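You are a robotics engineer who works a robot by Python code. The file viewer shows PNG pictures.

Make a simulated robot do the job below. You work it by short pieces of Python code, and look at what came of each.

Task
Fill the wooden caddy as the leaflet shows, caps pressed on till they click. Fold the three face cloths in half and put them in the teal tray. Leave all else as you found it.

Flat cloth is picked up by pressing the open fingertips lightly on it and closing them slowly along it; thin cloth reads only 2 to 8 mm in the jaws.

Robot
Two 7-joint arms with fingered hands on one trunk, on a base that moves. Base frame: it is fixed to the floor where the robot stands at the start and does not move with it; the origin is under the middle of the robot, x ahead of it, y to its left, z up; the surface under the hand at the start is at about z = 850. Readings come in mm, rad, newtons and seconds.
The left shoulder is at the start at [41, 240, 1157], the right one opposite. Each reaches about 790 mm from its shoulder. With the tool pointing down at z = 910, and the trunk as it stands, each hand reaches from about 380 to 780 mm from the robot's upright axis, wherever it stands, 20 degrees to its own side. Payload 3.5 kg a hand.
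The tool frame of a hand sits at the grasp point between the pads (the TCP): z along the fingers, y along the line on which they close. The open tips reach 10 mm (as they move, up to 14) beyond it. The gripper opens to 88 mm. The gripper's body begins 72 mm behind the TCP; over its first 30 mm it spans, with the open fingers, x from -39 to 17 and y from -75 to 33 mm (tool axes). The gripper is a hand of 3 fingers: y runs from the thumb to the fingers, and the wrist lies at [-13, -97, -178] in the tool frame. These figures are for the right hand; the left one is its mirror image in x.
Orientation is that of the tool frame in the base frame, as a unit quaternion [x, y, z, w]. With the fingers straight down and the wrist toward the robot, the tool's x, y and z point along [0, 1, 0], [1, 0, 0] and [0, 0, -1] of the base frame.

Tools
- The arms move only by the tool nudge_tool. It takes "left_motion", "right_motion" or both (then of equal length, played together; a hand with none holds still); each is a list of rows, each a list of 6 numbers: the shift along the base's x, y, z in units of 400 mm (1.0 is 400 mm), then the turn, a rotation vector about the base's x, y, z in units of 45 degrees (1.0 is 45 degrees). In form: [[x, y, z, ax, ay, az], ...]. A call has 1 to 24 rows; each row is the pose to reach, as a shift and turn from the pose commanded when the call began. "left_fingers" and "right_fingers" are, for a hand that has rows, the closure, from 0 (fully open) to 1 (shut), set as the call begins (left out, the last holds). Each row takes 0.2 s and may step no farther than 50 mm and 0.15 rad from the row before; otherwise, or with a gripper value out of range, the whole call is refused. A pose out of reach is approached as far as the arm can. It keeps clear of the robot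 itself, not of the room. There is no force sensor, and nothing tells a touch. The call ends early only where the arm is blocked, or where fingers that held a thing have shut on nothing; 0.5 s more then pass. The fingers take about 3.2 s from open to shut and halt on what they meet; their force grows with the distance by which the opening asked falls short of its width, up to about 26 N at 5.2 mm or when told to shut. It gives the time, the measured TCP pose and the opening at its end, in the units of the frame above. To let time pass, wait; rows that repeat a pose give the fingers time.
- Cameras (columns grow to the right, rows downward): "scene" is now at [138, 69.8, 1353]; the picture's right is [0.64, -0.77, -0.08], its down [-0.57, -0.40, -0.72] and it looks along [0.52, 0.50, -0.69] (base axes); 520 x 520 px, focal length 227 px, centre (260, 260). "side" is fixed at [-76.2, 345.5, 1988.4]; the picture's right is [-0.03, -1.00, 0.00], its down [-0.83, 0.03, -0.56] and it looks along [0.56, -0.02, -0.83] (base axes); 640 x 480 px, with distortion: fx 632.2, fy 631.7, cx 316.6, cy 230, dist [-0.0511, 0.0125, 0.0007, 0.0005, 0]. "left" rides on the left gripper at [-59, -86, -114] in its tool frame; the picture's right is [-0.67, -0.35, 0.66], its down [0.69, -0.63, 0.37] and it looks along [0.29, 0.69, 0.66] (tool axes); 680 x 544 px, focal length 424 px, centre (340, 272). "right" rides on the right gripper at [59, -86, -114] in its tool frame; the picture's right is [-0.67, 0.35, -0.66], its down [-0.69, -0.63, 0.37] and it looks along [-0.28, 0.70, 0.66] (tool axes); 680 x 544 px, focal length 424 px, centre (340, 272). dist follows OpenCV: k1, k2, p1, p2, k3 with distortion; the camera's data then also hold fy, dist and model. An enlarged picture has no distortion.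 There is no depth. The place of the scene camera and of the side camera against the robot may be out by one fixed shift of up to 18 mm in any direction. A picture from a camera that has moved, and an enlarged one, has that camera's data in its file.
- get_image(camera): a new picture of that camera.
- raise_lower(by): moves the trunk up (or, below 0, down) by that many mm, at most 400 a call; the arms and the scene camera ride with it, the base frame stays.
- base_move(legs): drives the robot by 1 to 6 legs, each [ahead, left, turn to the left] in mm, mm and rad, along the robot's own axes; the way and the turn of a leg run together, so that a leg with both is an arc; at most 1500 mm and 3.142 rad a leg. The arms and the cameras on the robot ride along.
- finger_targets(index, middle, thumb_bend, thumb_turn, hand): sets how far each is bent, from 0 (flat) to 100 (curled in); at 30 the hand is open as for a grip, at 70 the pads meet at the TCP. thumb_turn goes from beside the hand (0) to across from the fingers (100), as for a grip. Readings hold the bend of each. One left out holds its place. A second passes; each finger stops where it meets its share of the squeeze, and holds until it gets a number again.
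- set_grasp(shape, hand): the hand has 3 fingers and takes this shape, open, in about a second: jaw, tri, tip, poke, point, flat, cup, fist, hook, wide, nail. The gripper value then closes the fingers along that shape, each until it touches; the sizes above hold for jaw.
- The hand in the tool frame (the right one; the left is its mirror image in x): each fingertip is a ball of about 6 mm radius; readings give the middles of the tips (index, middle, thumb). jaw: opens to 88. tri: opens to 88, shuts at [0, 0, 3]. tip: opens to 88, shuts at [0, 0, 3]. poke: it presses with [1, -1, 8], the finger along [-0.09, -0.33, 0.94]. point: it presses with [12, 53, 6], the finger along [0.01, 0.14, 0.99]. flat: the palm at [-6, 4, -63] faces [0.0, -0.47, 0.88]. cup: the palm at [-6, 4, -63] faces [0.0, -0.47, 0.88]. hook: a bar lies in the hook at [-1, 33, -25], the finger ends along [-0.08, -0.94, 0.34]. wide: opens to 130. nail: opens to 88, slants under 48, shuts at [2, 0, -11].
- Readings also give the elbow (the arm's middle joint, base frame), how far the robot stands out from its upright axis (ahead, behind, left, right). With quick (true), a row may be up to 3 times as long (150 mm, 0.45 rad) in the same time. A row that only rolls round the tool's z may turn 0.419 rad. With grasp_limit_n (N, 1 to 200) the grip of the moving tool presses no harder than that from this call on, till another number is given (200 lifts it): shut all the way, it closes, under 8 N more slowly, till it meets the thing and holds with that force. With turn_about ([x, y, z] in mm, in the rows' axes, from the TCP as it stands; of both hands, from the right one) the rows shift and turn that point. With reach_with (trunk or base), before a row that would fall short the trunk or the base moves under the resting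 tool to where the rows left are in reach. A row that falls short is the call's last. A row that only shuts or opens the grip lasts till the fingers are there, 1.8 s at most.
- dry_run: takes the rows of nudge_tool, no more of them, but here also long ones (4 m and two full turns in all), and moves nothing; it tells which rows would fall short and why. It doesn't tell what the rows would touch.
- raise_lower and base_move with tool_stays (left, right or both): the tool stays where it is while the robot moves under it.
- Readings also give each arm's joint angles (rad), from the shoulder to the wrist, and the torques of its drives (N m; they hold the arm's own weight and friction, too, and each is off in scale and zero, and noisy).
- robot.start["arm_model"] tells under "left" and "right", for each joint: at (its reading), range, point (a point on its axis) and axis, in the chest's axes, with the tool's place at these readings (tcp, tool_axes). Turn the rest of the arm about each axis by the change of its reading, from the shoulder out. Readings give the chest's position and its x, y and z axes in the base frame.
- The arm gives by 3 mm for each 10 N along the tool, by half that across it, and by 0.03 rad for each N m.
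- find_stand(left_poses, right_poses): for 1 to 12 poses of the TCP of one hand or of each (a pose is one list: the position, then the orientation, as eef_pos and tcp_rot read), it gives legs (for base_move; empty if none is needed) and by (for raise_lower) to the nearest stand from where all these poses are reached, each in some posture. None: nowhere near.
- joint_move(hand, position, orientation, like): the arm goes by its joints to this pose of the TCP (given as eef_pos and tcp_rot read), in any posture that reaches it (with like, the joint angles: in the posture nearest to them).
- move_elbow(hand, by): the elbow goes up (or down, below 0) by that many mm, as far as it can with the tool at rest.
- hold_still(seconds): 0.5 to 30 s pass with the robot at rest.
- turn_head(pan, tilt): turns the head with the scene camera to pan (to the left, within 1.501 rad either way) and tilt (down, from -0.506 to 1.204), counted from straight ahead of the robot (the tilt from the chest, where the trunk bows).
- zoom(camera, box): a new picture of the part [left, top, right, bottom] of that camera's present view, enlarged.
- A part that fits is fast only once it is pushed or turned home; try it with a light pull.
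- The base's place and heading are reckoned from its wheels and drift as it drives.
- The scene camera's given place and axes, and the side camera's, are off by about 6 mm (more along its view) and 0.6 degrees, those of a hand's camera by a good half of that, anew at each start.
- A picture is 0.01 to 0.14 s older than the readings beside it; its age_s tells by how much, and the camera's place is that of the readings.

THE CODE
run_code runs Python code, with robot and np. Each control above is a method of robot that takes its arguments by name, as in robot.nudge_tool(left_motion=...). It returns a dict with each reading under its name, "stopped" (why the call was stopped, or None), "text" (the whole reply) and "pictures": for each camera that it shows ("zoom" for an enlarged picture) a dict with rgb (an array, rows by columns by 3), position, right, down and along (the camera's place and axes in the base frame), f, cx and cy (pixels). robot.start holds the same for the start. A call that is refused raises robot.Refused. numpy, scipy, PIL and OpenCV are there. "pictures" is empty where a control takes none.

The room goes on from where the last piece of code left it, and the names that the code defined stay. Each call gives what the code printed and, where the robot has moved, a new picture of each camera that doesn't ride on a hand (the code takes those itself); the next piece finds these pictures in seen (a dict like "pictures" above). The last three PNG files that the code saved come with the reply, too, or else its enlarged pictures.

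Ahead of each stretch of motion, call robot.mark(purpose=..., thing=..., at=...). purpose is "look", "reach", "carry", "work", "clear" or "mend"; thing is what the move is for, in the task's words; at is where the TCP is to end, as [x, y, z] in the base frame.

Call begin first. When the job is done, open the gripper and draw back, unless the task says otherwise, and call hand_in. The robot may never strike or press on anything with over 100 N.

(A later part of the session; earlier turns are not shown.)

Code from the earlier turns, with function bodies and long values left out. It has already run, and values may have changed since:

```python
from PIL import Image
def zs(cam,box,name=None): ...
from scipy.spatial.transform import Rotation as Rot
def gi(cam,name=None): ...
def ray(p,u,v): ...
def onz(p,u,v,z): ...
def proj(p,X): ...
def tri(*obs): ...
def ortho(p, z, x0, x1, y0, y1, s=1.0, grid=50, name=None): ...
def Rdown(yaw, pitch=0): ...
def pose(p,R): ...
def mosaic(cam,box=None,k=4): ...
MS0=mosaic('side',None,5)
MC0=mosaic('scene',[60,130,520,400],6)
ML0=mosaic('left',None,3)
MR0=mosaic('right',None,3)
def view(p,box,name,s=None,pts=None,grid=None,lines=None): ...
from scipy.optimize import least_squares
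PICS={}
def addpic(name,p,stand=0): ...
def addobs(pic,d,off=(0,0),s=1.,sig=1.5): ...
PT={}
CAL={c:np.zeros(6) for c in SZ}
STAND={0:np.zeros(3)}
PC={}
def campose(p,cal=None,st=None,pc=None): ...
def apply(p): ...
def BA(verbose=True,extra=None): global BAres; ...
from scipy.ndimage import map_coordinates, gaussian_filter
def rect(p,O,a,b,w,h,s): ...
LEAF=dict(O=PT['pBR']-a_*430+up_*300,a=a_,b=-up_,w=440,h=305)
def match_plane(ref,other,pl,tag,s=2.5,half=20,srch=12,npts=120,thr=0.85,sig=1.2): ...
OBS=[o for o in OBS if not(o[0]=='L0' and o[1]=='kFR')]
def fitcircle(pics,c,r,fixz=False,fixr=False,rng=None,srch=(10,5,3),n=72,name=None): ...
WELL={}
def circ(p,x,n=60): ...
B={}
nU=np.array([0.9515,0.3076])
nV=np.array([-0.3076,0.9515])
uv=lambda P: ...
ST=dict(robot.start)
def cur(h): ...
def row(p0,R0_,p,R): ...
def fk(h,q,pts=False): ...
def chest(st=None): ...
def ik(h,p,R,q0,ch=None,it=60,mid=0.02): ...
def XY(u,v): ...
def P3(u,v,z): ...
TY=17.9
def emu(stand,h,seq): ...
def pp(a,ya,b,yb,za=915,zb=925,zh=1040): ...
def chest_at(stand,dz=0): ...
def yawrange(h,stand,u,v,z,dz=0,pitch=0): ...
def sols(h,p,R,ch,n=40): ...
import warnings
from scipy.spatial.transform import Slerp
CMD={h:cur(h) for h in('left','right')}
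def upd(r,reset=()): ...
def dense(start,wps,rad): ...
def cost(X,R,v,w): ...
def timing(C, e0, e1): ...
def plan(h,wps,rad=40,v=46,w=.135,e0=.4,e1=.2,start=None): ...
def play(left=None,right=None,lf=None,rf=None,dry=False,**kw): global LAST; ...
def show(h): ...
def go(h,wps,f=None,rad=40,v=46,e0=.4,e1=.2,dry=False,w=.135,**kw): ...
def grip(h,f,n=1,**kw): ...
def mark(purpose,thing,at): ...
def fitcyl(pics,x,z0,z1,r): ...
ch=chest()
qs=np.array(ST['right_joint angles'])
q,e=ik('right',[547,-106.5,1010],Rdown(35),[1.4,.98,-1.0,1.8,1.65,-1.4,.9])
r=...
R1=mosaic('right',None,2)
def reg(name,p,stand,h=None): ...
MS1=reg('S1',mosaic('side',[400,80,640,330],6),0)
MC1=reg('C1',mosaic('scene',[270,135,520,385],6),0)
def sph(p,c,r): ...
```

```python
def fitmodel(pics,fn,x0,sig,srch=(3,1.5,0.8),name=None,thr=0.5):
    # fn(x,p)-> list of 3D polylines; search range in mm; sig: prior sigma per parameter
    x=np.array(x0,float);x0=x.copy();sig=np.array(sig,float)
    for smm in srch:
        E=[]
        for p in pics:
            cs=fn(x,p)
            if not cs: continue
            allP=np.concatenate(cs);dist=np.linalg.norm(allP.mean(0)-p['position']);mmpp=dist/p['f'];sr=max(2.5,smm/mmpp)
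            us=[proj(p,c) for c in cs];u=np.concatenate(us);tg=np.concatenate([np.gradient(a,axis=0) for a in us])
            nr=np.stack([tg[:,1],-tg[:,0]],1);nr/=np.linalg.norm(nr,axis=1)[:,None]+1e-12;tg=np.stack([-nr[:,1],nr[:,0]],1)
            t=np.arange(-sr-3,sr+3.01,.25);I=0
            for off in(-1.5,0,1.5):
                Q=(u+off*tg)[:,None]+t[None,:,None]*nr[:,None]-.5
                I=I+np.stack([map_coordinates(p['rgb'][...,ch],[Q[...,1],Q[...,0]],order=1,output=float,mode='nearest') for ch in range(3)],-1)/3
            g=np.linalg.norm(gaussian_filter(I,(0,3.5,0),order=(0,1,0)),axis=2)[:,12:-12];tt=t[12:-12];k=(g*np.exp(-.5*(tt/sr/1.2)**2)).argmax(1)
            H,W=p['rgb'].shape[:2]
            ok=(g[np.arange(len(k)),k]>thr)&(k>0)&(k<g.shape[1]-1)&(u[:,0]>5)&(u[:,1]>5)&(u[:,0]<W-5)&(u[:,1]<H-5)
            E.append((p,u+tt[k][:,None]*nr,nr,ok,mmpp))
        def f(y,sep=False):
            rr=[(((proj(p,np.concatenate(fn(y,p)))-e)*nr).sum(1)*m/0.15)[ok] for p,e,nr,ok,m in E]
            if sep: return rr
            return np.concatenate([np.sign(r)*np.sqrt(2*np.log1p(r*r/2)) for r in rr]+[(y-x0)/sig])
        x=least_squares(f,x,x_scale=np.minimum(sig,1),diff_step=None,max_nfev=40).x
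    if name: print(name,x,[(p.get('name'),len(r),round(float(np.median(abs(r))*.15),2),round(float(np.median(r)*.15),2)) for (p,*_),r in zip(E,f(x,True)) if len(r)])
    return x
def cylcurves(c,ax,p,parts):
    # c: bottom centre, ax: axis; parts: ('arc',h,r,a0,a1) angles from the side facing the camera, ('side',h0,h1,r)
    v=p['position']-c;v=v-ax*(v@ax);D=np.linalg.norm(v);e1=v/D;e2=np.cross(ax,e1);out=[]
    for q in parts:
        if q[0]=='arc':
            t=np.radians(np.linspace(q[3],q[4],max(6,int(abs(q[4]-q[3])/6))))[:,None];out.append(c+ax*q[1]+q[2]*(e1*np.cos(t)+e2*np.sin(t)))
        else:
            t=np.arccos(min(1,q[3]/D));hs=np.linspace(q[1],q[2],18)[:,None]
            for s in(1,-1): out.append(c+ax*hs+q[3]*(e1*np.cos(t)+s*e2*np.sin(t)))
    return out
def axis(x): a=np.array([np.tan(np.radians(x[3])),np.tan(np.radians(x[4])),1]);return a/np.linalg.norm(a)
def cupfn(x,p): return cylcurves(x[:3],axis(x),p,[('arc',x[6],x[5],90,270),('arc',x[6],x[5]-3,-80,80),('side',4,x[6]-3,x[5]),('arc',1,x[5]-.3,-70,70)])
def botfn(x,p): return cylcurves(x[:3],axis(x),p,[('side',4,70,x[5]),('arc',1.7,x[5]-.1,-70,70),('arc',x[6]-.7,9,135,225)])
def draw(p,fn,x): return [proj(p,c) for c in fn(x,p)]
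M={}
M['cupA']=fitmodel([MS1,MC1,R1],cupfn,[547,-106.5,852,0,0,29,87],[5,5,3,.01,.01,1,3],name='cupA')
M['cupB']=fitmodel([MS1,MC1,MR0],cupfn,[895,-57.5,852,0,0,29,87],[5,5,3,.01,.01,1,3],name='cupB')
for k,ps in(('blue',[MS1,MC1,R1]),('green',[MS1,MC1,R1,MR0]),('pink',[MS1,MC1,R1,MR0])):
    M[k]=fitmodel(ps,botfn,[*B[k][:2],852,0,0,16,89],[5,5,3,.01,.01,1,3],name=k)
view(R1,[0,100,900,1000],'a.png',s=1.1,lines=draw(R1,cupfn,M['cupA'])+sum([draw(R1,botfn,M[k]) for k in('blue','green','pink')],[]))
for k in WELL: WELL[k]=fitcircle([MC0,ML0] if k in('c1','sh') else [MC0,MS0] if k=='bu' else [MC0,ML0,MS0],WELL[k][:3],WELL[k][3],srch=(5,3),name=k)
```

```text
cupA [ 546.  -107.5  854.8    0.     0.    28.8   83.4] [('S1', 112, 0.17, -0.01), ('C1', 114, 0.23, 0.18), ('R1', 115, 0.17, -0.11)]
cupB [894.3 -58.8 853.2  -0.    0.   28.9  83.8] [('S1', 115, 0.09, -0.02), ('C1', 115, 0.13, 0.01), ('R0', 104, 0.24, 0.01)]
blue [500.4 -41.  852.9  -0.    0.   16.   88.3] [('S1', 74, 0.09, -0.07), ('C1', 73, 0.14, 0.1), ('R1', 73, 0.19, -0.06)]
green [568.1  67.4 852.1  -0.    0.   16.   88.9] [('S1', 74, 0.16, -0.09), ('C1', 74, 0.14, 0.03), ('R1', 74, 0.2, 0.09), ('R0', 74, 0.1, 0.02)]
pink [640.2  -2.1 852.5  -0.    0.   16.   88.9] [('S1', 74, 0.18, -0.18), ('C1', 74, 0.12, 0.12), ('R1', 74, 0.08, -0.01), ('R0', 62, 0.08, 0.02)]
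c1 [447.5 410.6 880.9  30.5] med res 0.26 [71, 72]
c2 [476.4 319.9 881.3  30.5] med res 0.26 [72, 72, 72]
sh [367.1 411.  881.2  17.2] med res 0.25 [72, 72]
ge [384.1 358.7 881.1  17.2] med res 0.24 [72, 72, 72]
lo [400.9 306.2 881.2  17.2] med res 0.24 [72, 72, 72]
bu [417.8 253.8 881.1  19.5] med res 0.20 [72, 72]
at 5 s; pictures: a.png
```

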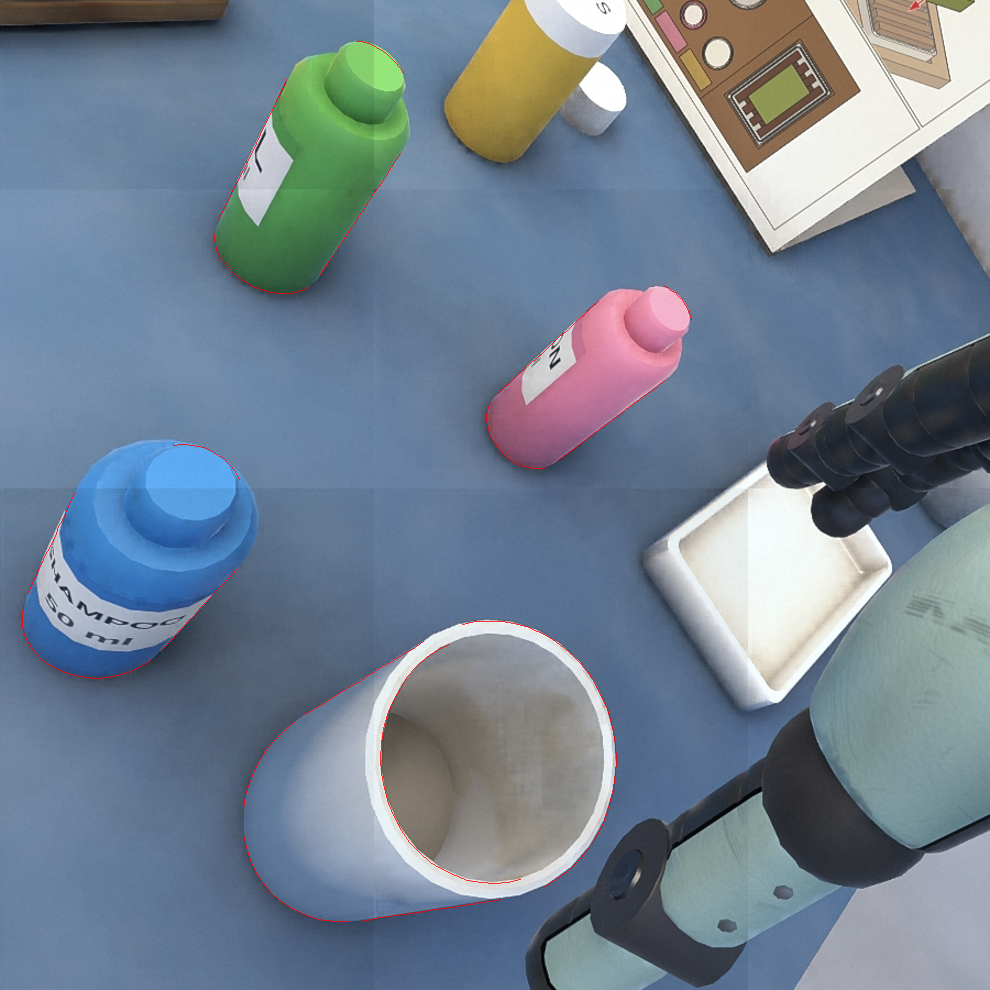

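```python
def pp(a,ya,b,yb,za=918,zb=928,zh=1000,zh2=None): return [(*a,zh,ya),(*a,za,ya),(*a,zh,ya),(*b,zh2 or zh,yb),(*b,zb,yb),(*b,zh2 or zh,yb)]
SEQ={'c1':[(552,254,980,40),(552,254,928,40)],'cupB':pp((833,-330),0,(551,159),30,zh=1010),'blue':pp((464,-192),75,(475,279),35,zh=1000),'blue2':pp((464,-192),45,(475,279),35,zh=990),'green':pp((561,-109),20,(475,224),35),'pink':pp((610,-198),10,(475,169),28),
 'cap3':pp((739,-76),55,(475,169),40,862,950,985),'cap2':pp((751,59),30,(475,224),40,862,950,985),'buds':pp((679,-78),20,(475,114),30),'dish':pp((677,-294),97,(505,5),90,868,880,930),'rack':pp((697,142),-5,(505,5),90,866,880,930)}
for stand in [(100,-20,5),(90,-20,10),(110,-40,5),(110,0,0)]:
    print(stand)
    for k,s in SEQ.items():
        t=emu(stand,'right',s)
        if t!='ok': print('   ',k,t)
    print('    cap1 left',emu(stand,'left',pp((635,262),-80,(475,279),-40,862,950,1000)))
```

```text
(100, -20, 5)
    blue2  row 1, 2, 3, 4 (row 1: joint 4 at its end (1 is at the shoulder); short by 20.0 mm and 0.0 rad; anoth
    cap1 left ok
(90, -20, 10)
    blue2  row 1, 2, 3, 4 (row 1: joint 4 at its end (1 is at the shoulder); short by 34.0 mm and 0.0 rad; anoth
    cap1 left ok
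(110, -40, 5)
    blue  row 4, 5, 6 (row 4: the arm would meet the robot's body; short by 12.0 mm and 0.017 rad; no clear pos
    blue2  row 1, 2, 3, 4, 5, 6 (row 1: joint 4 at its end (1 is at the shoulder); short by 32.0 mm and 0.017 ra
    cap1 left ok
(110, 0, 0)
    blue2  row 4 (row 4: joint 4 at its end (1 is at the shoulder); short by 471.0 mm and 0.175 rad; another pos
    cap1 left ok
at 5 s; pictures: scene, side
```

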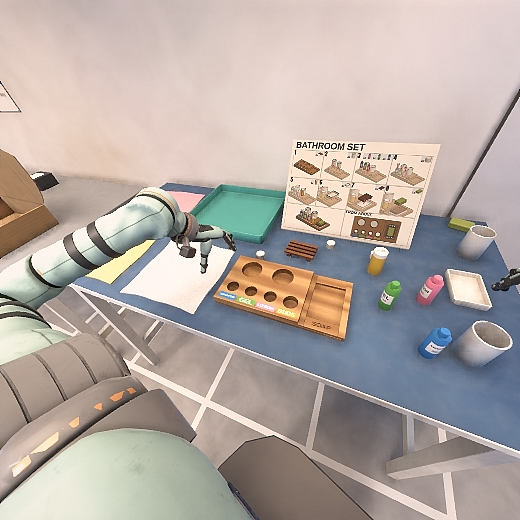

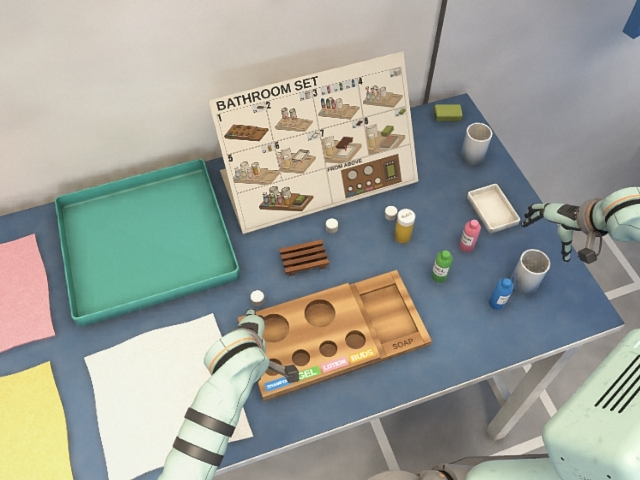

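```python
def tcp_for(c,R,z,xo=-1.5,yo=0.):
    p=np.array([c[0],c[1],0.])-R.apply([xo,yo,0]);p[2]=z;return p
R=Rdown(35);g=tcp_for(M['cupA'],R,924)
mark('reach','near cup',g)
go('right',[(g+[0,0,40],R),(g,R)],f=0.12,v=30)
grip('right',1.0,grasp_limit_n=16)
print(ST['right_bend'])
G1=reg('G1',mosaic('right',[100,150,480,544],2),0);del PICS['G1']
Image.fromarray(G1['rgb']).save('a.png');zs('side',[490,190,640,310],'b.png');zs('scene',[420,280,520,390],'c.png')
```

```text
right t 6.1 pos [ 545.8 -105.8  924. ] err [0.6 0.4 0. ] rot err [-0.2  0.1 -0.2] w 76.6 q [1.201, 0.925, -1.04, 1.792, 1.381, -1.213, 0.88] elbow [309.0, -409.0, 1101.0] tips [[5.5, 45.0, 4.5], [-8.7, 45.4, 3.1], [0.1, -45.4, 2.4]]
right t 8.2 pos [ 545.8 -105.9  924.2] err [0.6 0.3 0.2] rot err [-0.2  0.1 -0.2] w 50.1 q [1.201, 0.925, -1.04, 1.792, 1.382, -1.213, 0.88] elbow [309.0, -409.0, 1102.0] tips [[4.7, 29.8, 3.1], [-9.7, 29.1, 3.5], [-0.2, -33.4, 2.6]]
[48.0, 48.0, 47.0, 99.0]
at 8 s; pictures: scene, side, a.png, b.png, c.png
```

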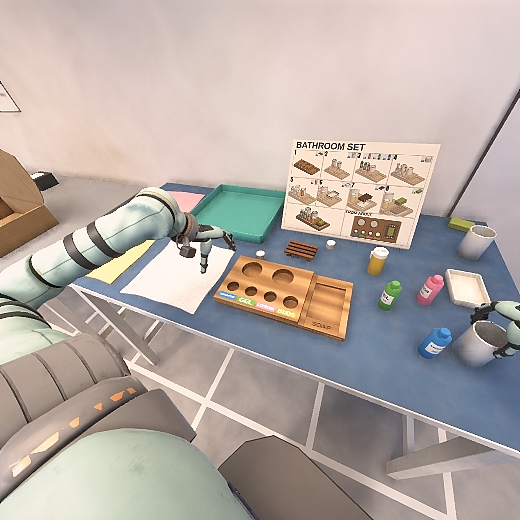

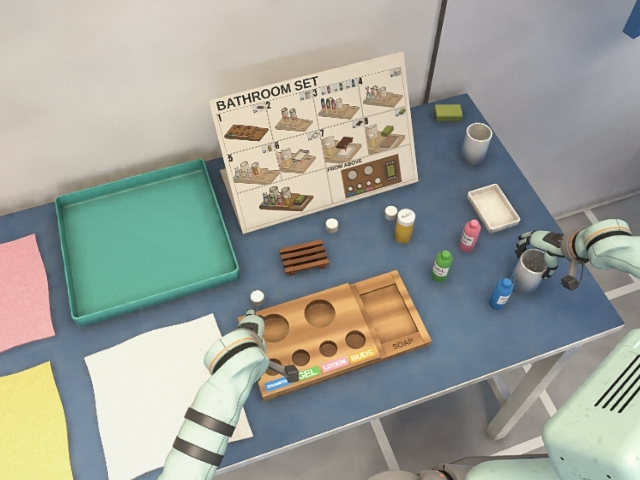

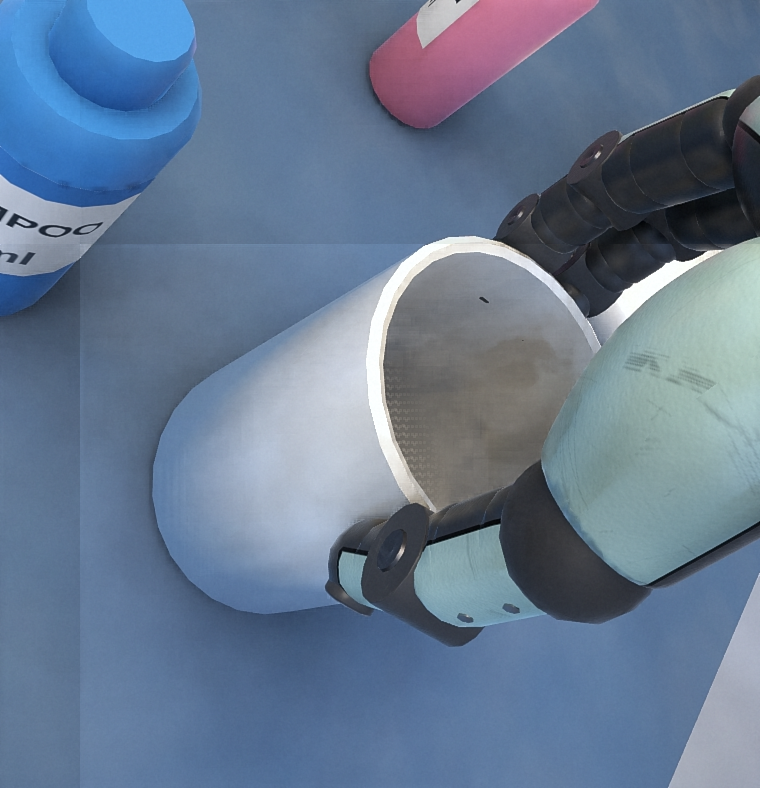

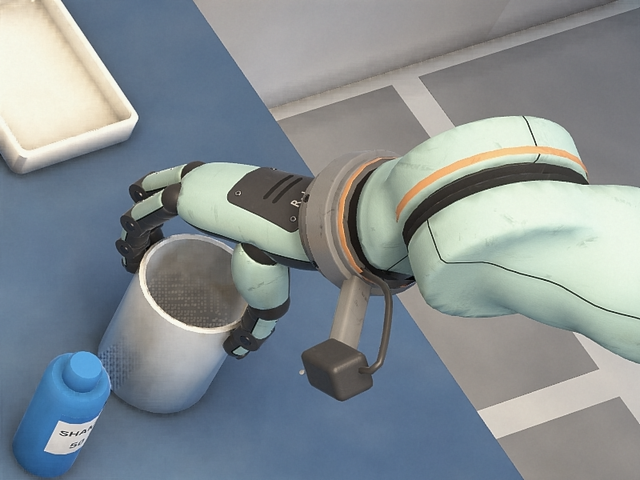

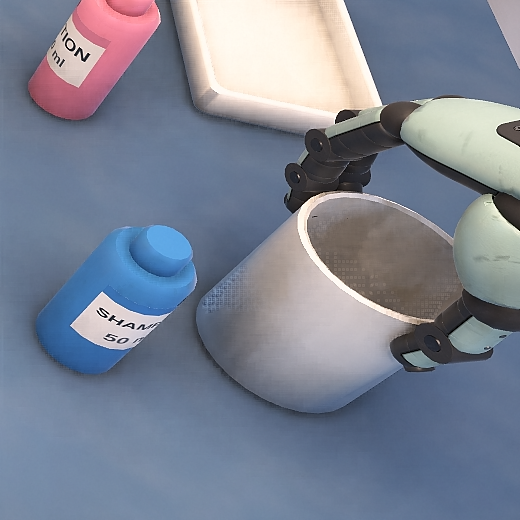

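```python
def snap(name,cam,box=None,k=2,keep=False):
    p=reg(name,mosaic(cam,box,k),CURST)
    if not keep: del PICS[name]
    return p
CURST=0
def intool(x,p):
    tp,tR=p['tool'];return tR.inv().apply(x[:3]-tp),np.degrees(tR.inv().apply(axis(x))[:2])
x=fitmodel([G1],cupfn,M['cupA'],[3,3,.3,2,2,.01,.01],name='gripped');print(intool(x,G1))
def legto(su,sv,sh):
    x,y,t=ST['robot x, y, heading'];d=Rot.from_euler('z',-t).apply(np.r_[XY(su,sv)-[x,y],0])[:2];th=np.radians(TY+sh)-t
    A=np.eye(2) if abs(th)<1e-4 else np.array([[np.sin(th),-(1-np.cos(th))],[1-np.cos(th),np.sin(th)]])/th
    return [float(a) for a in np.linalg.solve(A,d)]+[float(th)]
mark('carry','near cup',[447.5,410.6,934])
go('right',[(g+[0,0,112],R)],e0=.2,e1=.4)
if ST['right_gripper_width']>45:
    leg=legto(95,-10,5);print(leg)
    r=upd(robot.base_move(legs=[leg]),('left','right'));print(r['text'])
```

```text
gripped [ 547.4 -107.4  854.3   -0.     0.1   28.8   83.4] [('G1', 95, 0.07, -0.03)]
(array([-2. ,  0.7, 69.9]), array([-0. , -0.2]))
right t 9.7 pos [ 545.6 -105.8 1036.2] err [0.4 0.4 0.2] rot err [-0.2  0.1 -0.2] w 50.1 q [1.417, 1.002, -0.986, 1.808, 1.676, -1.393, 0.925] elbow [317.0, -410.0, 1167.0] tips [[4.7, 29.8, 3.1], [-9.7, 29.1, 3.5], [0.8, -33.4, 2.7]]
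[98.77615414514027, -0.38620650373824167, 0.40368039870670147]
time_s: 11.9
left_eef_pos: [251.1, 557.2, 979.1]
left_tcp_rot: [0.548, 0.837, -0.001, 0.0]
left_gripper_width: 87.7
left_shape: jaw
left_bend: [30.0, 30.0, 30.0, 97.0]
left_fingertips: [[-4.6, 49.1, 2.1], [9.2, 50.4, 3.3], [0.1, -50.1, 1.2]]
left_joint angles: [-0.4, 1.274, 0.653, 2.279, 1.632, -1.445, 0.857]
left_joint torques: [1.06, 6.94, 5.45, 1.09, -0.2, 0.32, -0.06]
left_elbow: [-124.0, 503.0, 1094.0]
right_eef_pos: [637.9, 140.5, 1036.0]
right_tcp_rot: [0.271, 0.962, -0.002, 0.0]
right_gripper_width: 47.2
right_shape: jaw
right_bend: [48.0, 48.0, 50.0, 100.0]
right_fingertips: [[4.7, 29.8, 3.1], [-9.7, 29.1, 3.5], [0.8, -33.0, 1.7]]
right_joint angles: [1.419, 1.002, -0.986, 1.81, 1.676, -1.393, 0.925]
right_joint torques: [14.88, 5.12, 5.87, 0.32, -0.18, 0.36, -0.02]
right_elbow: [551.0, -230.0, 1167.0]
trunk travel left (down, up): [-234.0, 220.0]
robot x, y, heading: [97.6, 21.4, 0.407]
stands out: [600.0, 260.0, 600.0, 480.0]
chest position: [106.2, 24.3, 1157.7]
chest axes: [[0.9081, 0.3975, -0.1317], [-0.4011, 0.916, -0.0011], [0.1202, 0.0538, 0.9913]]
head pan, tilt: [0.698, 0.667]
at 12 s; pictures: scene, side
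```

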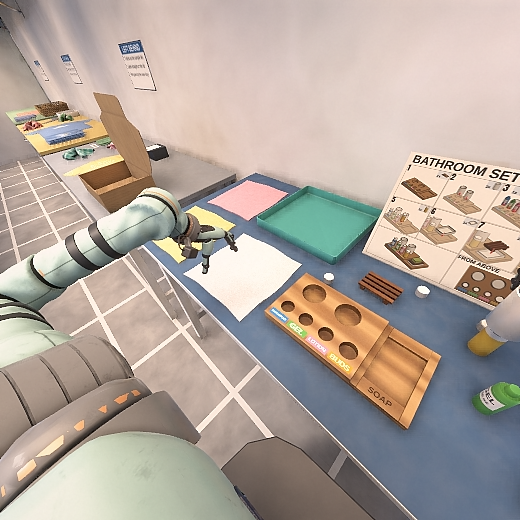

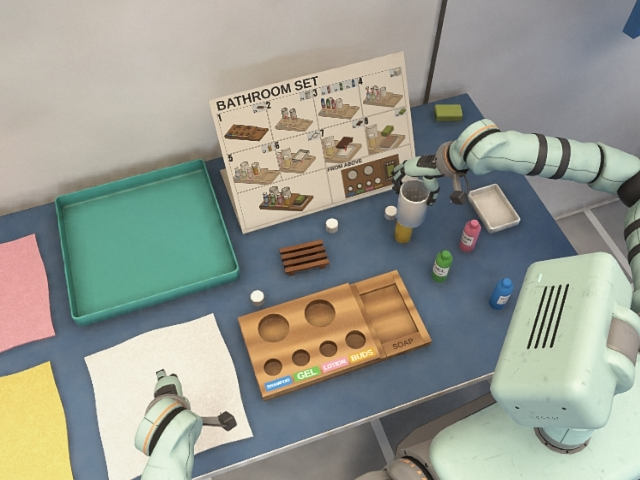

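```python
CURST=1;STAND[1]=np.zeros(3)
S2=snap('S2','side',[225,255,445,405],6,keep=True)
R2=snap('R2','right',None,2,keep=True);C2=snap('C2','scene',[255,145,520,435],5,keep=True);L2=snap('L2','left',[300,0,680,330],3,keep=True)
b_=np.r_[nU,0];a_=np.r_[-nV,0]
LAB=dict(O=PT['shTL']-a_*14+b_*14,a=a_,b=-b_,w=245,h=45);LAB['O'][2]=PT['shTL'][2]
for o in('C0','L0'): print(o,match_plane('S2',o,LAB,'lb',s=4,half=22,srch=14,npts=40,thr=.8))
print('C2',match_plane('S2','C2',LAB,'lb',s=4,half=22,srch=32,npts=40,thr=.85),match_plane('S0','C2',LEAF,'lf',srch=30))
print('R2',match_plane('S0','R2',LEAF,'lf',srch=30,thr=.85))
print('L2',match_plane('S0','L2',LEAF,'lf',srch=30,thr=.85),match_plane('S2','L2',LAB,'lb',s=4,half=22,srch=32,npts=40,thr=.85))
BA()
Image.fromarray(R2['rgb']).save('a.png');Image.fromarray(L2['rgb']).save('b.png');zs('side',[380,130,470,250],'c.png')
```

```text
C0 26
L0 13
C2 25 111
R2 8
L2 0 0
side [  2.3   2.9 -13.7   1.8  -1.1  -1.3]
scene [  0.2  -2.6 -15.    0.1   0.5  -5. ]
left [ 2.5 -1.1  0.5  0.8  3.5  7.6]
right [ 0.1 -1.1 -0.5  2.7 -4.9  2.3]
stand 1 [-6.9  3.9 -9.6]
S0 215 med 0.04  []
C0 210 med 0.06 [-2.9 -0.3 -0.1  0.4 -0.3 -0.9] []
L0 28 med 0.10 [ 0.1 -0.1  0.   0.1  0.5  1.1] []
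R0 18 med 0.17 [-0.1  0.  -0.1  0.9 -0.5 -0.4] []
R1 31 med 0.11 [ 0.1  0.   0.2 -1.1 -0.3  0.6] []
C1 180 med 0.04 [-2.7 -0.4 -0.3  0.  -0.5 -1. ] []
S2 27 med 0.09  []
R2 8 med 21.42 [-0.  -0.1 -0.1  0.6  0.1  0.2] [('lf128', np.float64(27.2)), ('lf132', np.float64(6.8)), ('lf140', np.float64(7.9)), ('lf147', np.float64(27.2)), ('lf149', np.float64(26.3)), ('lf164', np.float64(18.9))]
C2 136 med 0.05 [ 5.6  0.2 -1.2 -0.4  0.9  1.2] []
at 12 s; pictures: a.png, b.png, c.png
```

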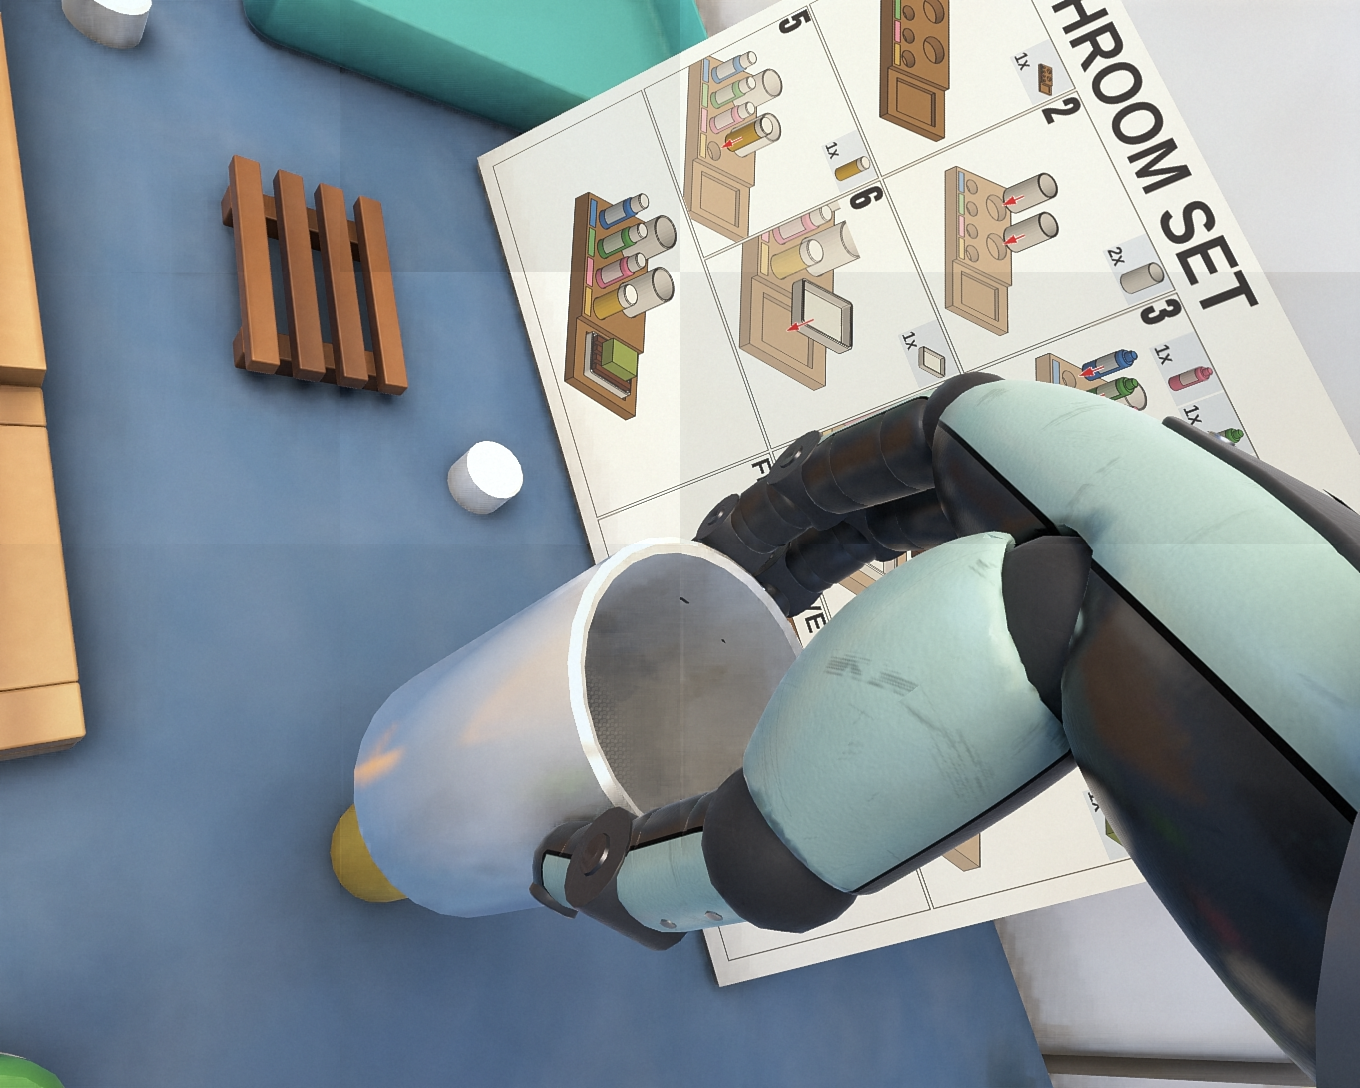

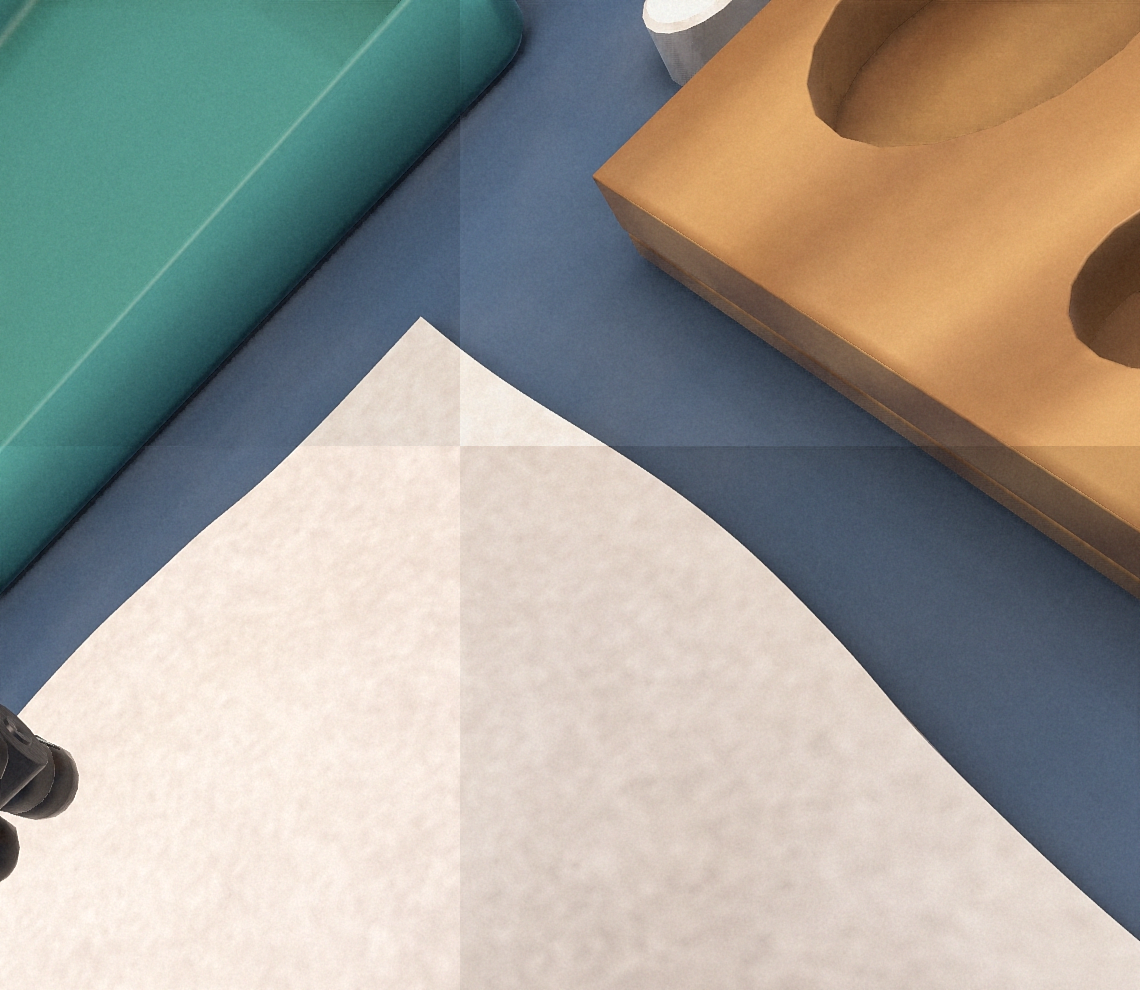

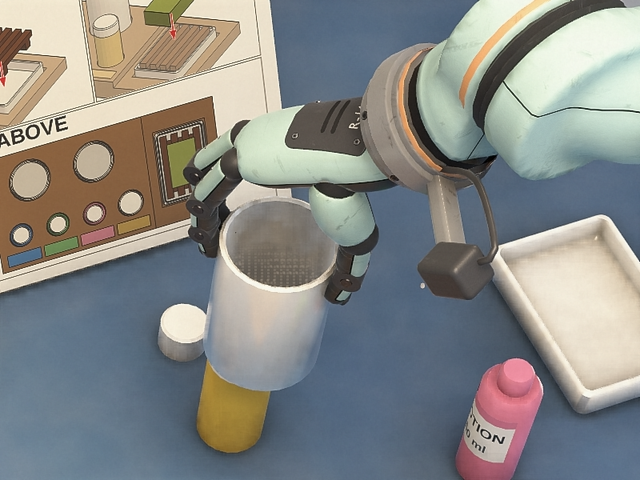

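```python
def dropobs(pic,pre=''):
    global OBS;OBS=[o for o in OBS if not(o[0]==pic and o[1].startswith(pre))]
dropobs('R2')
addobs('R2',dict(pBR=(720,986),lBR=(85,738),tBR=(46,371),kBL=(378,197),kBR=(407,386),kFR=(254,363),kFL=(233,155)),sig=2)
addobs('L2',dict(tBL=(593,177)),sig=2)
BA(False);print(STAND[1])
P=np.array([v for k,v in PT.items() if k.startswith('lf')]);c=np.median(P,0);n=np.linalg.svd(P-c)[2][2]
for _ in range(3):
    d=(P-c)@n;m=abs(d-np.median(d))<max(1,2*np.std(d));c=P[m].mean(0);n=np.linalg.svd(P[m]-c)[2][2]
print('leaflet plane',c,n*100,np.std((P[m]-c)@n),'old plane off',[(LEAF['O']+LEAF['a']*i+LEAF['b']*j-c)@n for i,j in((0,0),(440,0),(0,300),(440,300))])
O=LEAF['O']-n*((LEAF['O']-c)@n);a=LEAF['a']-n*(LEAF['a']@n);a/=np.linalg.norm(a);b=np.cross(n,a);b*=np.sign(b@LEAF['b'])
LEAF2=dict(O=O,a=a,b=b,w=440,h=305)
OBS=[o for o in OBS if not o[1].startswith('lf')]
for k in [k for k in PT if k.startswith('lf')]: del PT[k]
for o in('C0','L0','R0','R1','C1','R2','C2'): print(o,match_plane('S0',o,LEAF2,'lg',npts=200,thr=.85,srch=14),end='; ')
BA()
```

```text
[  2.3  -5.1 -13.1]
leaflet plane [ 832.3  319.  1007.9] [ 82.1  27.3 -50.1] 0.08708492880174608 old plane off [np.float64(10.050604069748083), np.float64(6.815701999212849), np.float64(4.40043737513913), np.float64(1.1655353046038883)]
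C0 181; L0 43; R0 11; R1 23; C1 181; R2 93; C2 123; side [  4.3   3.8 -13.8   2.3  -2.4  -0.1]
scene [ -3.8  -1.6 -14.4   2.   -0.2  -5. ]
left [ 2.4 -1.4  0.3 -0.3  5.1  9.5]
right [ 0.3 -0.4 -0.5  3.1 -6.   3. ]
stand 1 [  2.7  -4.9 -11.9]
S0 211 med 0.04  []
C0 241 med 0.05 [ 1.2  0.2 -1.   0.4 -0.1 -0.2] []
L0 71 med 0.06 [ 0.  -0.1  0.   0.1  0.4  1.1] []
R0 18 med 0.11 [-0.1 -0.  -0.2  1.2 -0.4 -0. ] []
R1 29 med 0.14 [ 0.1 -0.   0.1 -0.2 -0.2  0.3] []
C1 181 med 0.04 [ 0.8  0.3 -0.9  0.3  0.4 -0.1] []
S2 27 med 0.07  []
R2 100 med 0.07 [ 0.   0.   0.1 -0.5 -0.2  0.1] [('kFR', np.float64(11.3)), ('kFL', np.float64(10.9))]
C2 148 med 0.04 [-2.6 -0.7  0.3 -0.5 -0.3 -0.3] []
L2 1 med 0.24 [ 0.1  0.1 -0.  -0.2  0.3  0.2] []
at 12 s; pictures: none, as the robot has not moved
```

```python
dropobs('R2','kF');BA(False)
c00=np.array([550,150,0.])
def tomap(p,R=None):
    st=STAND[CURST];Rz=Rot.from_rotvec([0,0,st[2]/1000]);q=Rz.apply(np.array(p,float)-c00)+c00+[st[0],st[1],0]
    return q if R is None else (q,Rz*R)
def torep(p,R=None):
    st=STAND[CURST];Rz=Rot.from_rotvec([0,0,-st[2]/1000]);q=Rz.apply(np.array(p,float)-c00-[st[0],st[1],0])+c00
    return q if R is None else (q,Rz*R)
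def wellfn(x,p): return cylcurves(np.array(x[:3]),np.array([0,0,1.]),p,[('arc',0,x[3],0,354)])
def remap(v=True):
    for k in WELL: WELL[k]=fitmodel([MC0,S2,C2]+([ML0] if k!='bu' else []),wellfn,WELL[k],[5,5,5,1],srch=(2,1),name=k if v else None)
remap()
fl=lambda x,p: cylcurves(np.array(x[:3]),np.array([0,0,1.]),p,[('arc',0,x[3],130,230)])
for k in('c2','ge','bu'): fitmodel([MC0,S2]+([ML0] if k!='bu' else []),fl,[*WELL[k][:2],862,WELL[k][3]],[.05,.05,5,.05],name=k+' floor',thr=.2)
def toolpose(p):
    # true tool pose in the map that goes with a hand picture
    o,R=campose(p);o0,R0_=campose(p,pc=np.zeros(6),st=np.zeros(3));tp,tR=p['tool'];D=R@R0_.T
    return o+D@(tp-o0),Rot.from_matrix(D)*tR
def intool(x,p):
    tp,tR=toolpose(p);return tR.inv().apply(x[:3]-tp),tR.inv().apply(axis(x))
def fromtool(c,a,tp,tR):
    a=tR.apply(a);return np.r_[tp+tR.apply(c),np.degrees(np.arctan(a[:2]/a[2]))]
apply(G1);x=fitmodel([G1],cupfn,M['cupA'],[3,3,.3,2,2,.01,.01]);HC=intool(x,G1);print(HC[0],np.degrees(HC[1][:2]))
x=fitmodel([R2],cupfn,np.r_[fromtool(*HC,*toolpose(R2)),x[5:]],[3,3,3,2,2,.01,.01],name='now');HC=intool(x,R2);print(HC[0],np.degrees(HC[1][:2]))
def target(c,yaw,H):
    # reported TCP pose that puts the held thing's point H[0] (tool frame) at map point c, upright
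    R=Rdown(yaw);a=R.apply(H[1]);ax=np.cross(a,[0,0,1.]);R=Rot.from_rotvec(ax/max(1e-9,np.linalg.norm(ax))*np.arcsin(np.linalg.norm(ax)))*R
    return torep(np.array(c,float)-R.apply(H[0]),R)
T=target([*WELL['c1'][:2],881+2.3+7],56,HC);print(T[0])
wps=[(np.r_[(CMD['right'][0][:2]+T[0][:2])/2,1025],CMD['right'][1]),(T[0]+[0,0,35],T[1]),T]
print(go('right',wps,dry=True))
```

```text
c1 [447.2 410.4 880.8  30.5] [('C0', 58, 0.11, 0.0), ('S2', 59, 0.07, -0.04), ('C2', 59, 0.11, 0.0), ('L0', 59, 0.09, -0.01)]
c2 [476.2 319.8 881.   30.5] [('C0', 59, 0.11, -0.0), ('S2', 59, 0.09, -0.0), ('C2', 59, 0.12, -0.0), ('L0', 59, 0.11, 0.01)]
sh [367.1 411.1 880.8  17.2] [('C0', 59, 0.01, -0.01), ('S2', 59, 0.04, 0.04), ('C2', 59, 0.01, -0.0), ('L0', 59, 0.06, -0.0)]
ge [383.9 358.6 880.9  17.2] [('C0', 59, 0.01, -0.01), ('S2', 59, 0.04, 0.03), ('C2', 59, 0.01, -0.0), ('L0', 59, 0.07, -0.02)]
lo [400.7 306.1 880.9  17.2] [('C0', 59, 0.01, -0.0), ('S2', 59, 0.04, 0.02), ('C2', 59, 0.01, -0.01), ('L0', 59, 0.06, 0.0)]
bu [417.6 253.6 880.8  19.5] [('C0', 59, 0.01, -0.01), ('S2', 59, 0.05, 0.02), ('C2', 59, 0.01, 0.0)]
c2 floor [476.3 319.8 863.4  30.5] [('C0', 16, 0.11, -0.02), ('S2', 15, 0.1, -0.09), ('L0', 16, 0.13, 0.04)]
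ge floor [383.9 358.6 863.2  17.2] [('C0', 16, 0.1, -0.02), ('S2', 16, 0.06, 0.02), ('L0', 16, 0.05, 0.0)]
bu floor [417.6 253.6 863.2  19.5] [('C0', 16, 0.0, 0.0), ('S2', 16, 0.08, -0.0)]
[-2.3  0.5 70. ] [-0.1 -0.2]
now [642.9 132.5 965.7  -0.    0.5  28.8  83.4] [('R2', 94, 0.07, -0.03)]
[-3.  -0.1 70.2] [0.2 0.1]
[439.1 415.5 960.5]
every row is in reach
right fingertips at the last pose, as now bent (base frame): [[451.0, 443.0, 958.0], [464.0, 435.0, 958.0], [421.0, 387.0, 958.0]]
at 12 s; pictures: scene, side
```

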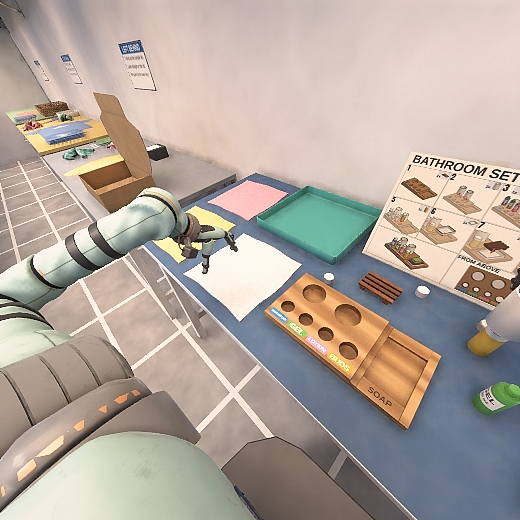

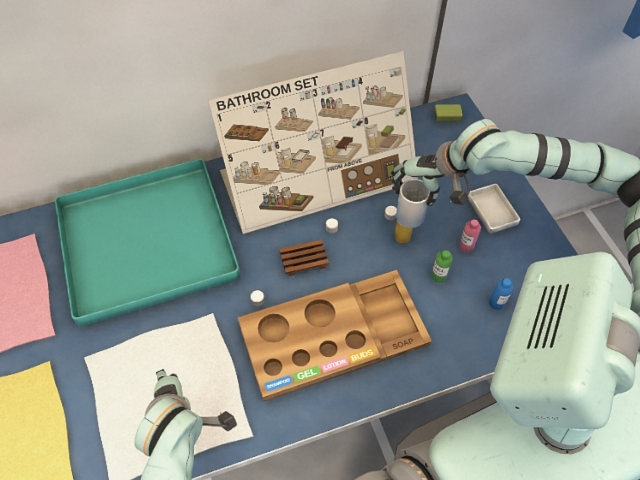

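```python
mark('carry','near cup',T[0]-[0,0,25])
go('right',wps,rad=60)
R3=snap('R3','right',[0,0,480,544],2,keep=True)
S3=snap('S3','side',[235,240,340,350],6);C3=snap('C3','scene',[270,220,390,330],6)
Image.fromarray(R3['rgb']).save('a.png');Image.fromarray(S3['rgb']).save('b.png');Image.fromarray(C3['rgb']).save('c.png')
```

```text
right t 14.5 pos [438.6 415.4 960.5] err [-0.5 -0.1 -0. ] rot err [-0.2 -0.   0.2] w 47.2 q [1.682, 0.045, -1.257, 1.237, 1.328, -1.421, 1.445] elbow [467.0, 46.0, 1144.0] tips [[4.7, 29.8, 3.1], [-9.7, 29.1, 3.5], [0.8, -33.0, 1.7]]
at 14 s; pictures: scene, side, a.png, b.png, c.png
```

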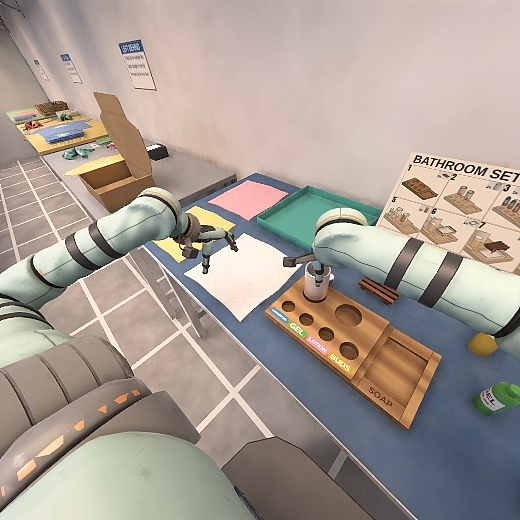

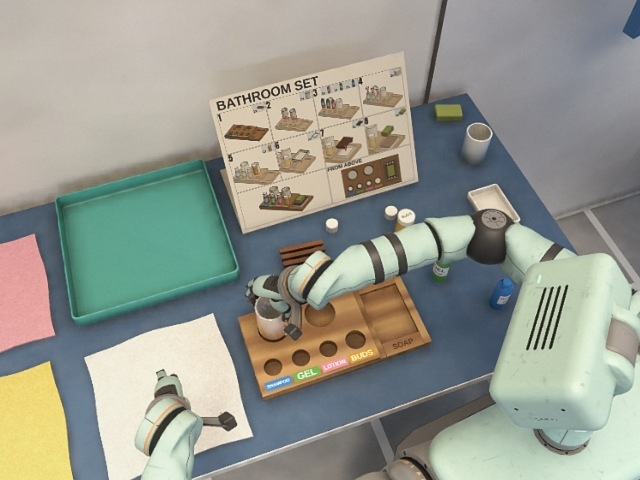

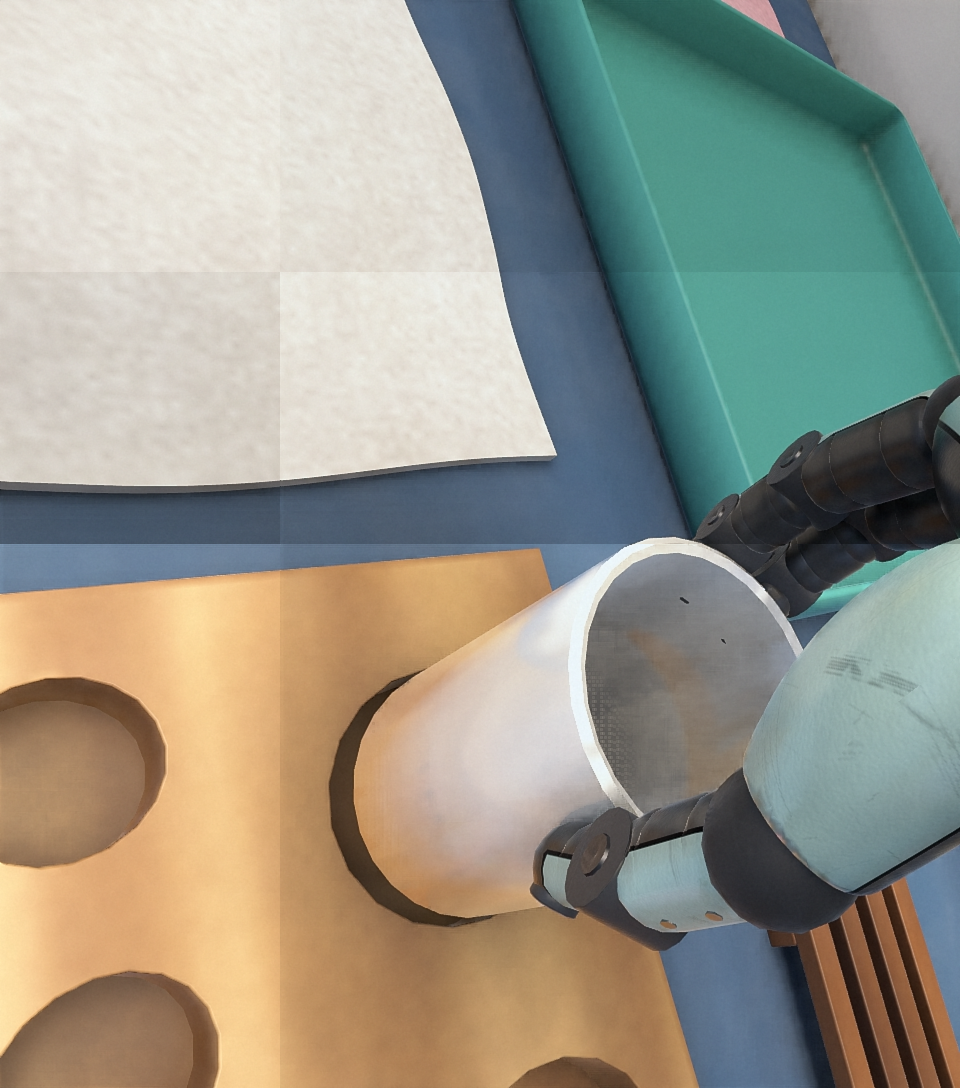

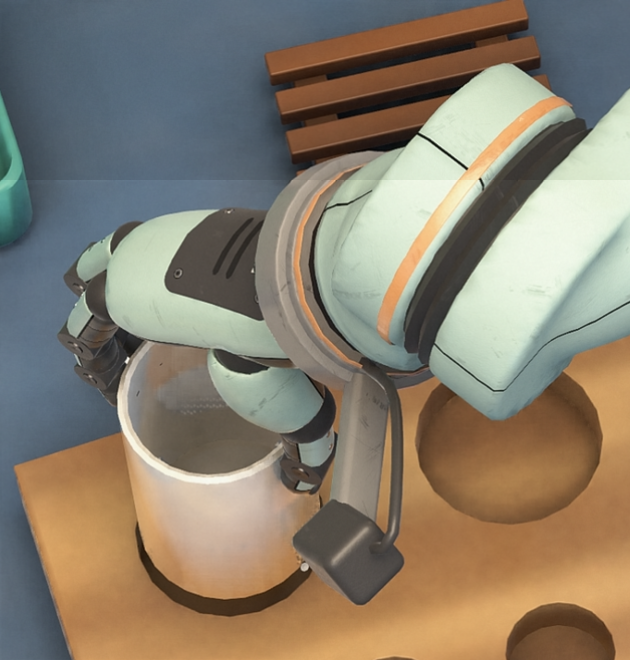

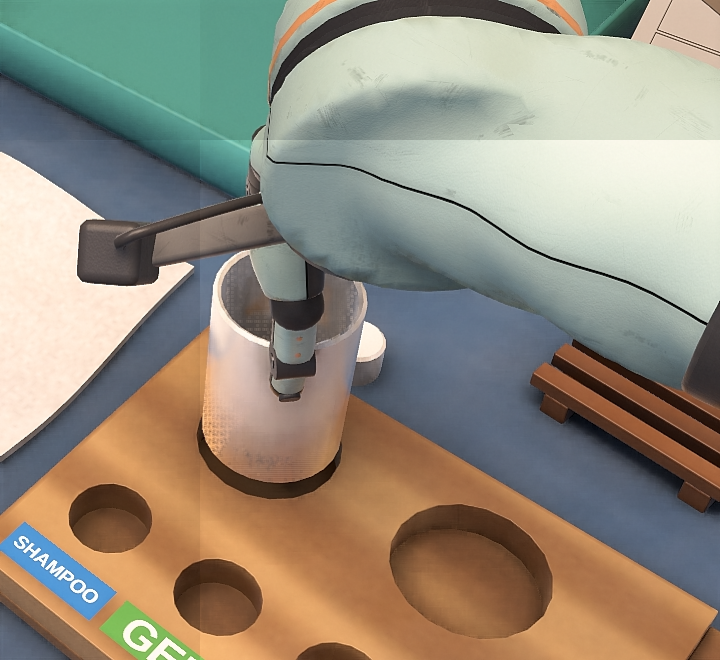

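```python
def seg(a,b,n=20,m=.06): t=np.linspace(m,1-m,n)[:,None];return a+(b-a)*t
def caddycurves(p,full=()):
    out=[]
    for k,w in WELL.items():
        if k in full: out+=cylcurves(np.array(w[:3]),np.array([0,0,1.]),p,[('arc',0,w[3],-80,80)])
        else: out+=cylcurves(np.array(w[:3]),np.array([0,0,1.]),p,[('arc',0,w[3],0,354)])
    for a,b in(('tBL','tBR'),('tBL','tFL'),('shTL','shTR'),('shBL','shBR'),('geTL','geTR'),('geBL','geBR'),('loTL','loTR'),('loBL','loBR'),('buTL','buTR'),('buBL','buBR'),('shTL','shBL'),('geTL','geBL'),('loTL','loBL'),('buTL','buBL'),('buTR','buBR'),('lBR','lFR')):
        out.append(seg(PT[a],PT[b],max(5,int(np.linalg.norm(PT[a]-PT[b])/6))))
    return out
def locate(p,full=(),sig=None,srch=(3,1.5,.8),curves=None,v=True):
    # moves the camera so that the caddy model lies on its edges
    nm=p['name'];PC[nm]=np.zeros(6) if p['cam']!='scene' else PC.get(nm,PC.get('C2' if CURST==1 else '',np.zeros(6)));apply(p);o0,R0_=campose(p);cs=(curves or caddycurves)(p,full)
    cs=[c for c in cs if ((c-o0)@p['along']).min()>30];c0=np.array([430,330,881.])
    def fn(x,q):
        D=Rot.from_rotvec(x[3:]/1000);return [D.apply(c-c0)+c0+x[:3] for c in cs]
    x=fitmodel([p],fn,np.zeros(6),sig or [2,2,1,2,2,4],srch=srch,name=nm if v else None)
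    D=Rot.from_rotvec(x[3:]/1000).inv();o=D.apply(o0-c0-x[:3])+c0;R=D.as_matrix()@R0_
    ob,Rb=campose(p,cal=np.zeros(6),pc=np.zeros(6))
    PC[nm]=np.r_[Rb.T@(o-ob),Rot.from_matrix(Rb.T@R).as_rotvec()*1000]-CAL[p['cam']];apply(p);return x
def pseudo(p,names,sig=1.):
    for k in names:
        u=proj(p,PT[k])[0]
        if (PT[k]-p['position'])@p['along']>50: OBS.append((p['name'],k,u[0],u[1],sig))
for p in(R3,C3): locate(p,full=('c1',))
x=fitmodel([R3],cupfn,np.r_[fromtool(*HC,*toolpose(R3)),28.8,83.4],[3,3,3,2,2,.01,.01],name='hand');print(x[:2]-WELL['c1'][:2])
x=fitmodel([R3,S3,C3],cupfn,x,[3,3,3,2,2,.01,.01],name='all');print(x[:2]-WELL['c1'][:2],intool(x,R3))
view(R3,[0,400,960,1088],'a.png',s=1,lines=draw(R3,cupfn,x)+[proj(R3,c) for c in caddycurves(R3,('c1',))])
```

```text
R3 [ 0.   0.1  0.6  4.6 -1.5 -0.5] [('R3', 142, 0.07, 0.06)]
C3 [-0.  -0.   0.1  1.8 -0.4  0.9] [('C3', 309, 0.09, 0.0)]
hand [446.5 410.  889.7   0.1   0.3  28.8  83.4] [('R3', 95, 0.08, -0.02)]
[-0.7 -0.4]
all [446.9 410.1 889.1   0.2   0.3  28.8  83.4] [('R3', 94, 0.09, 0.02), ('S3', 85, 0.12, -0.04), ('C3', 109, 0.11, 0.1)]
[-0.4 -0.3] (array([-3.1,  0. , 70.4]), array([ 0.,  0., -1.]))
at 14 s; pictures: a.png
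```

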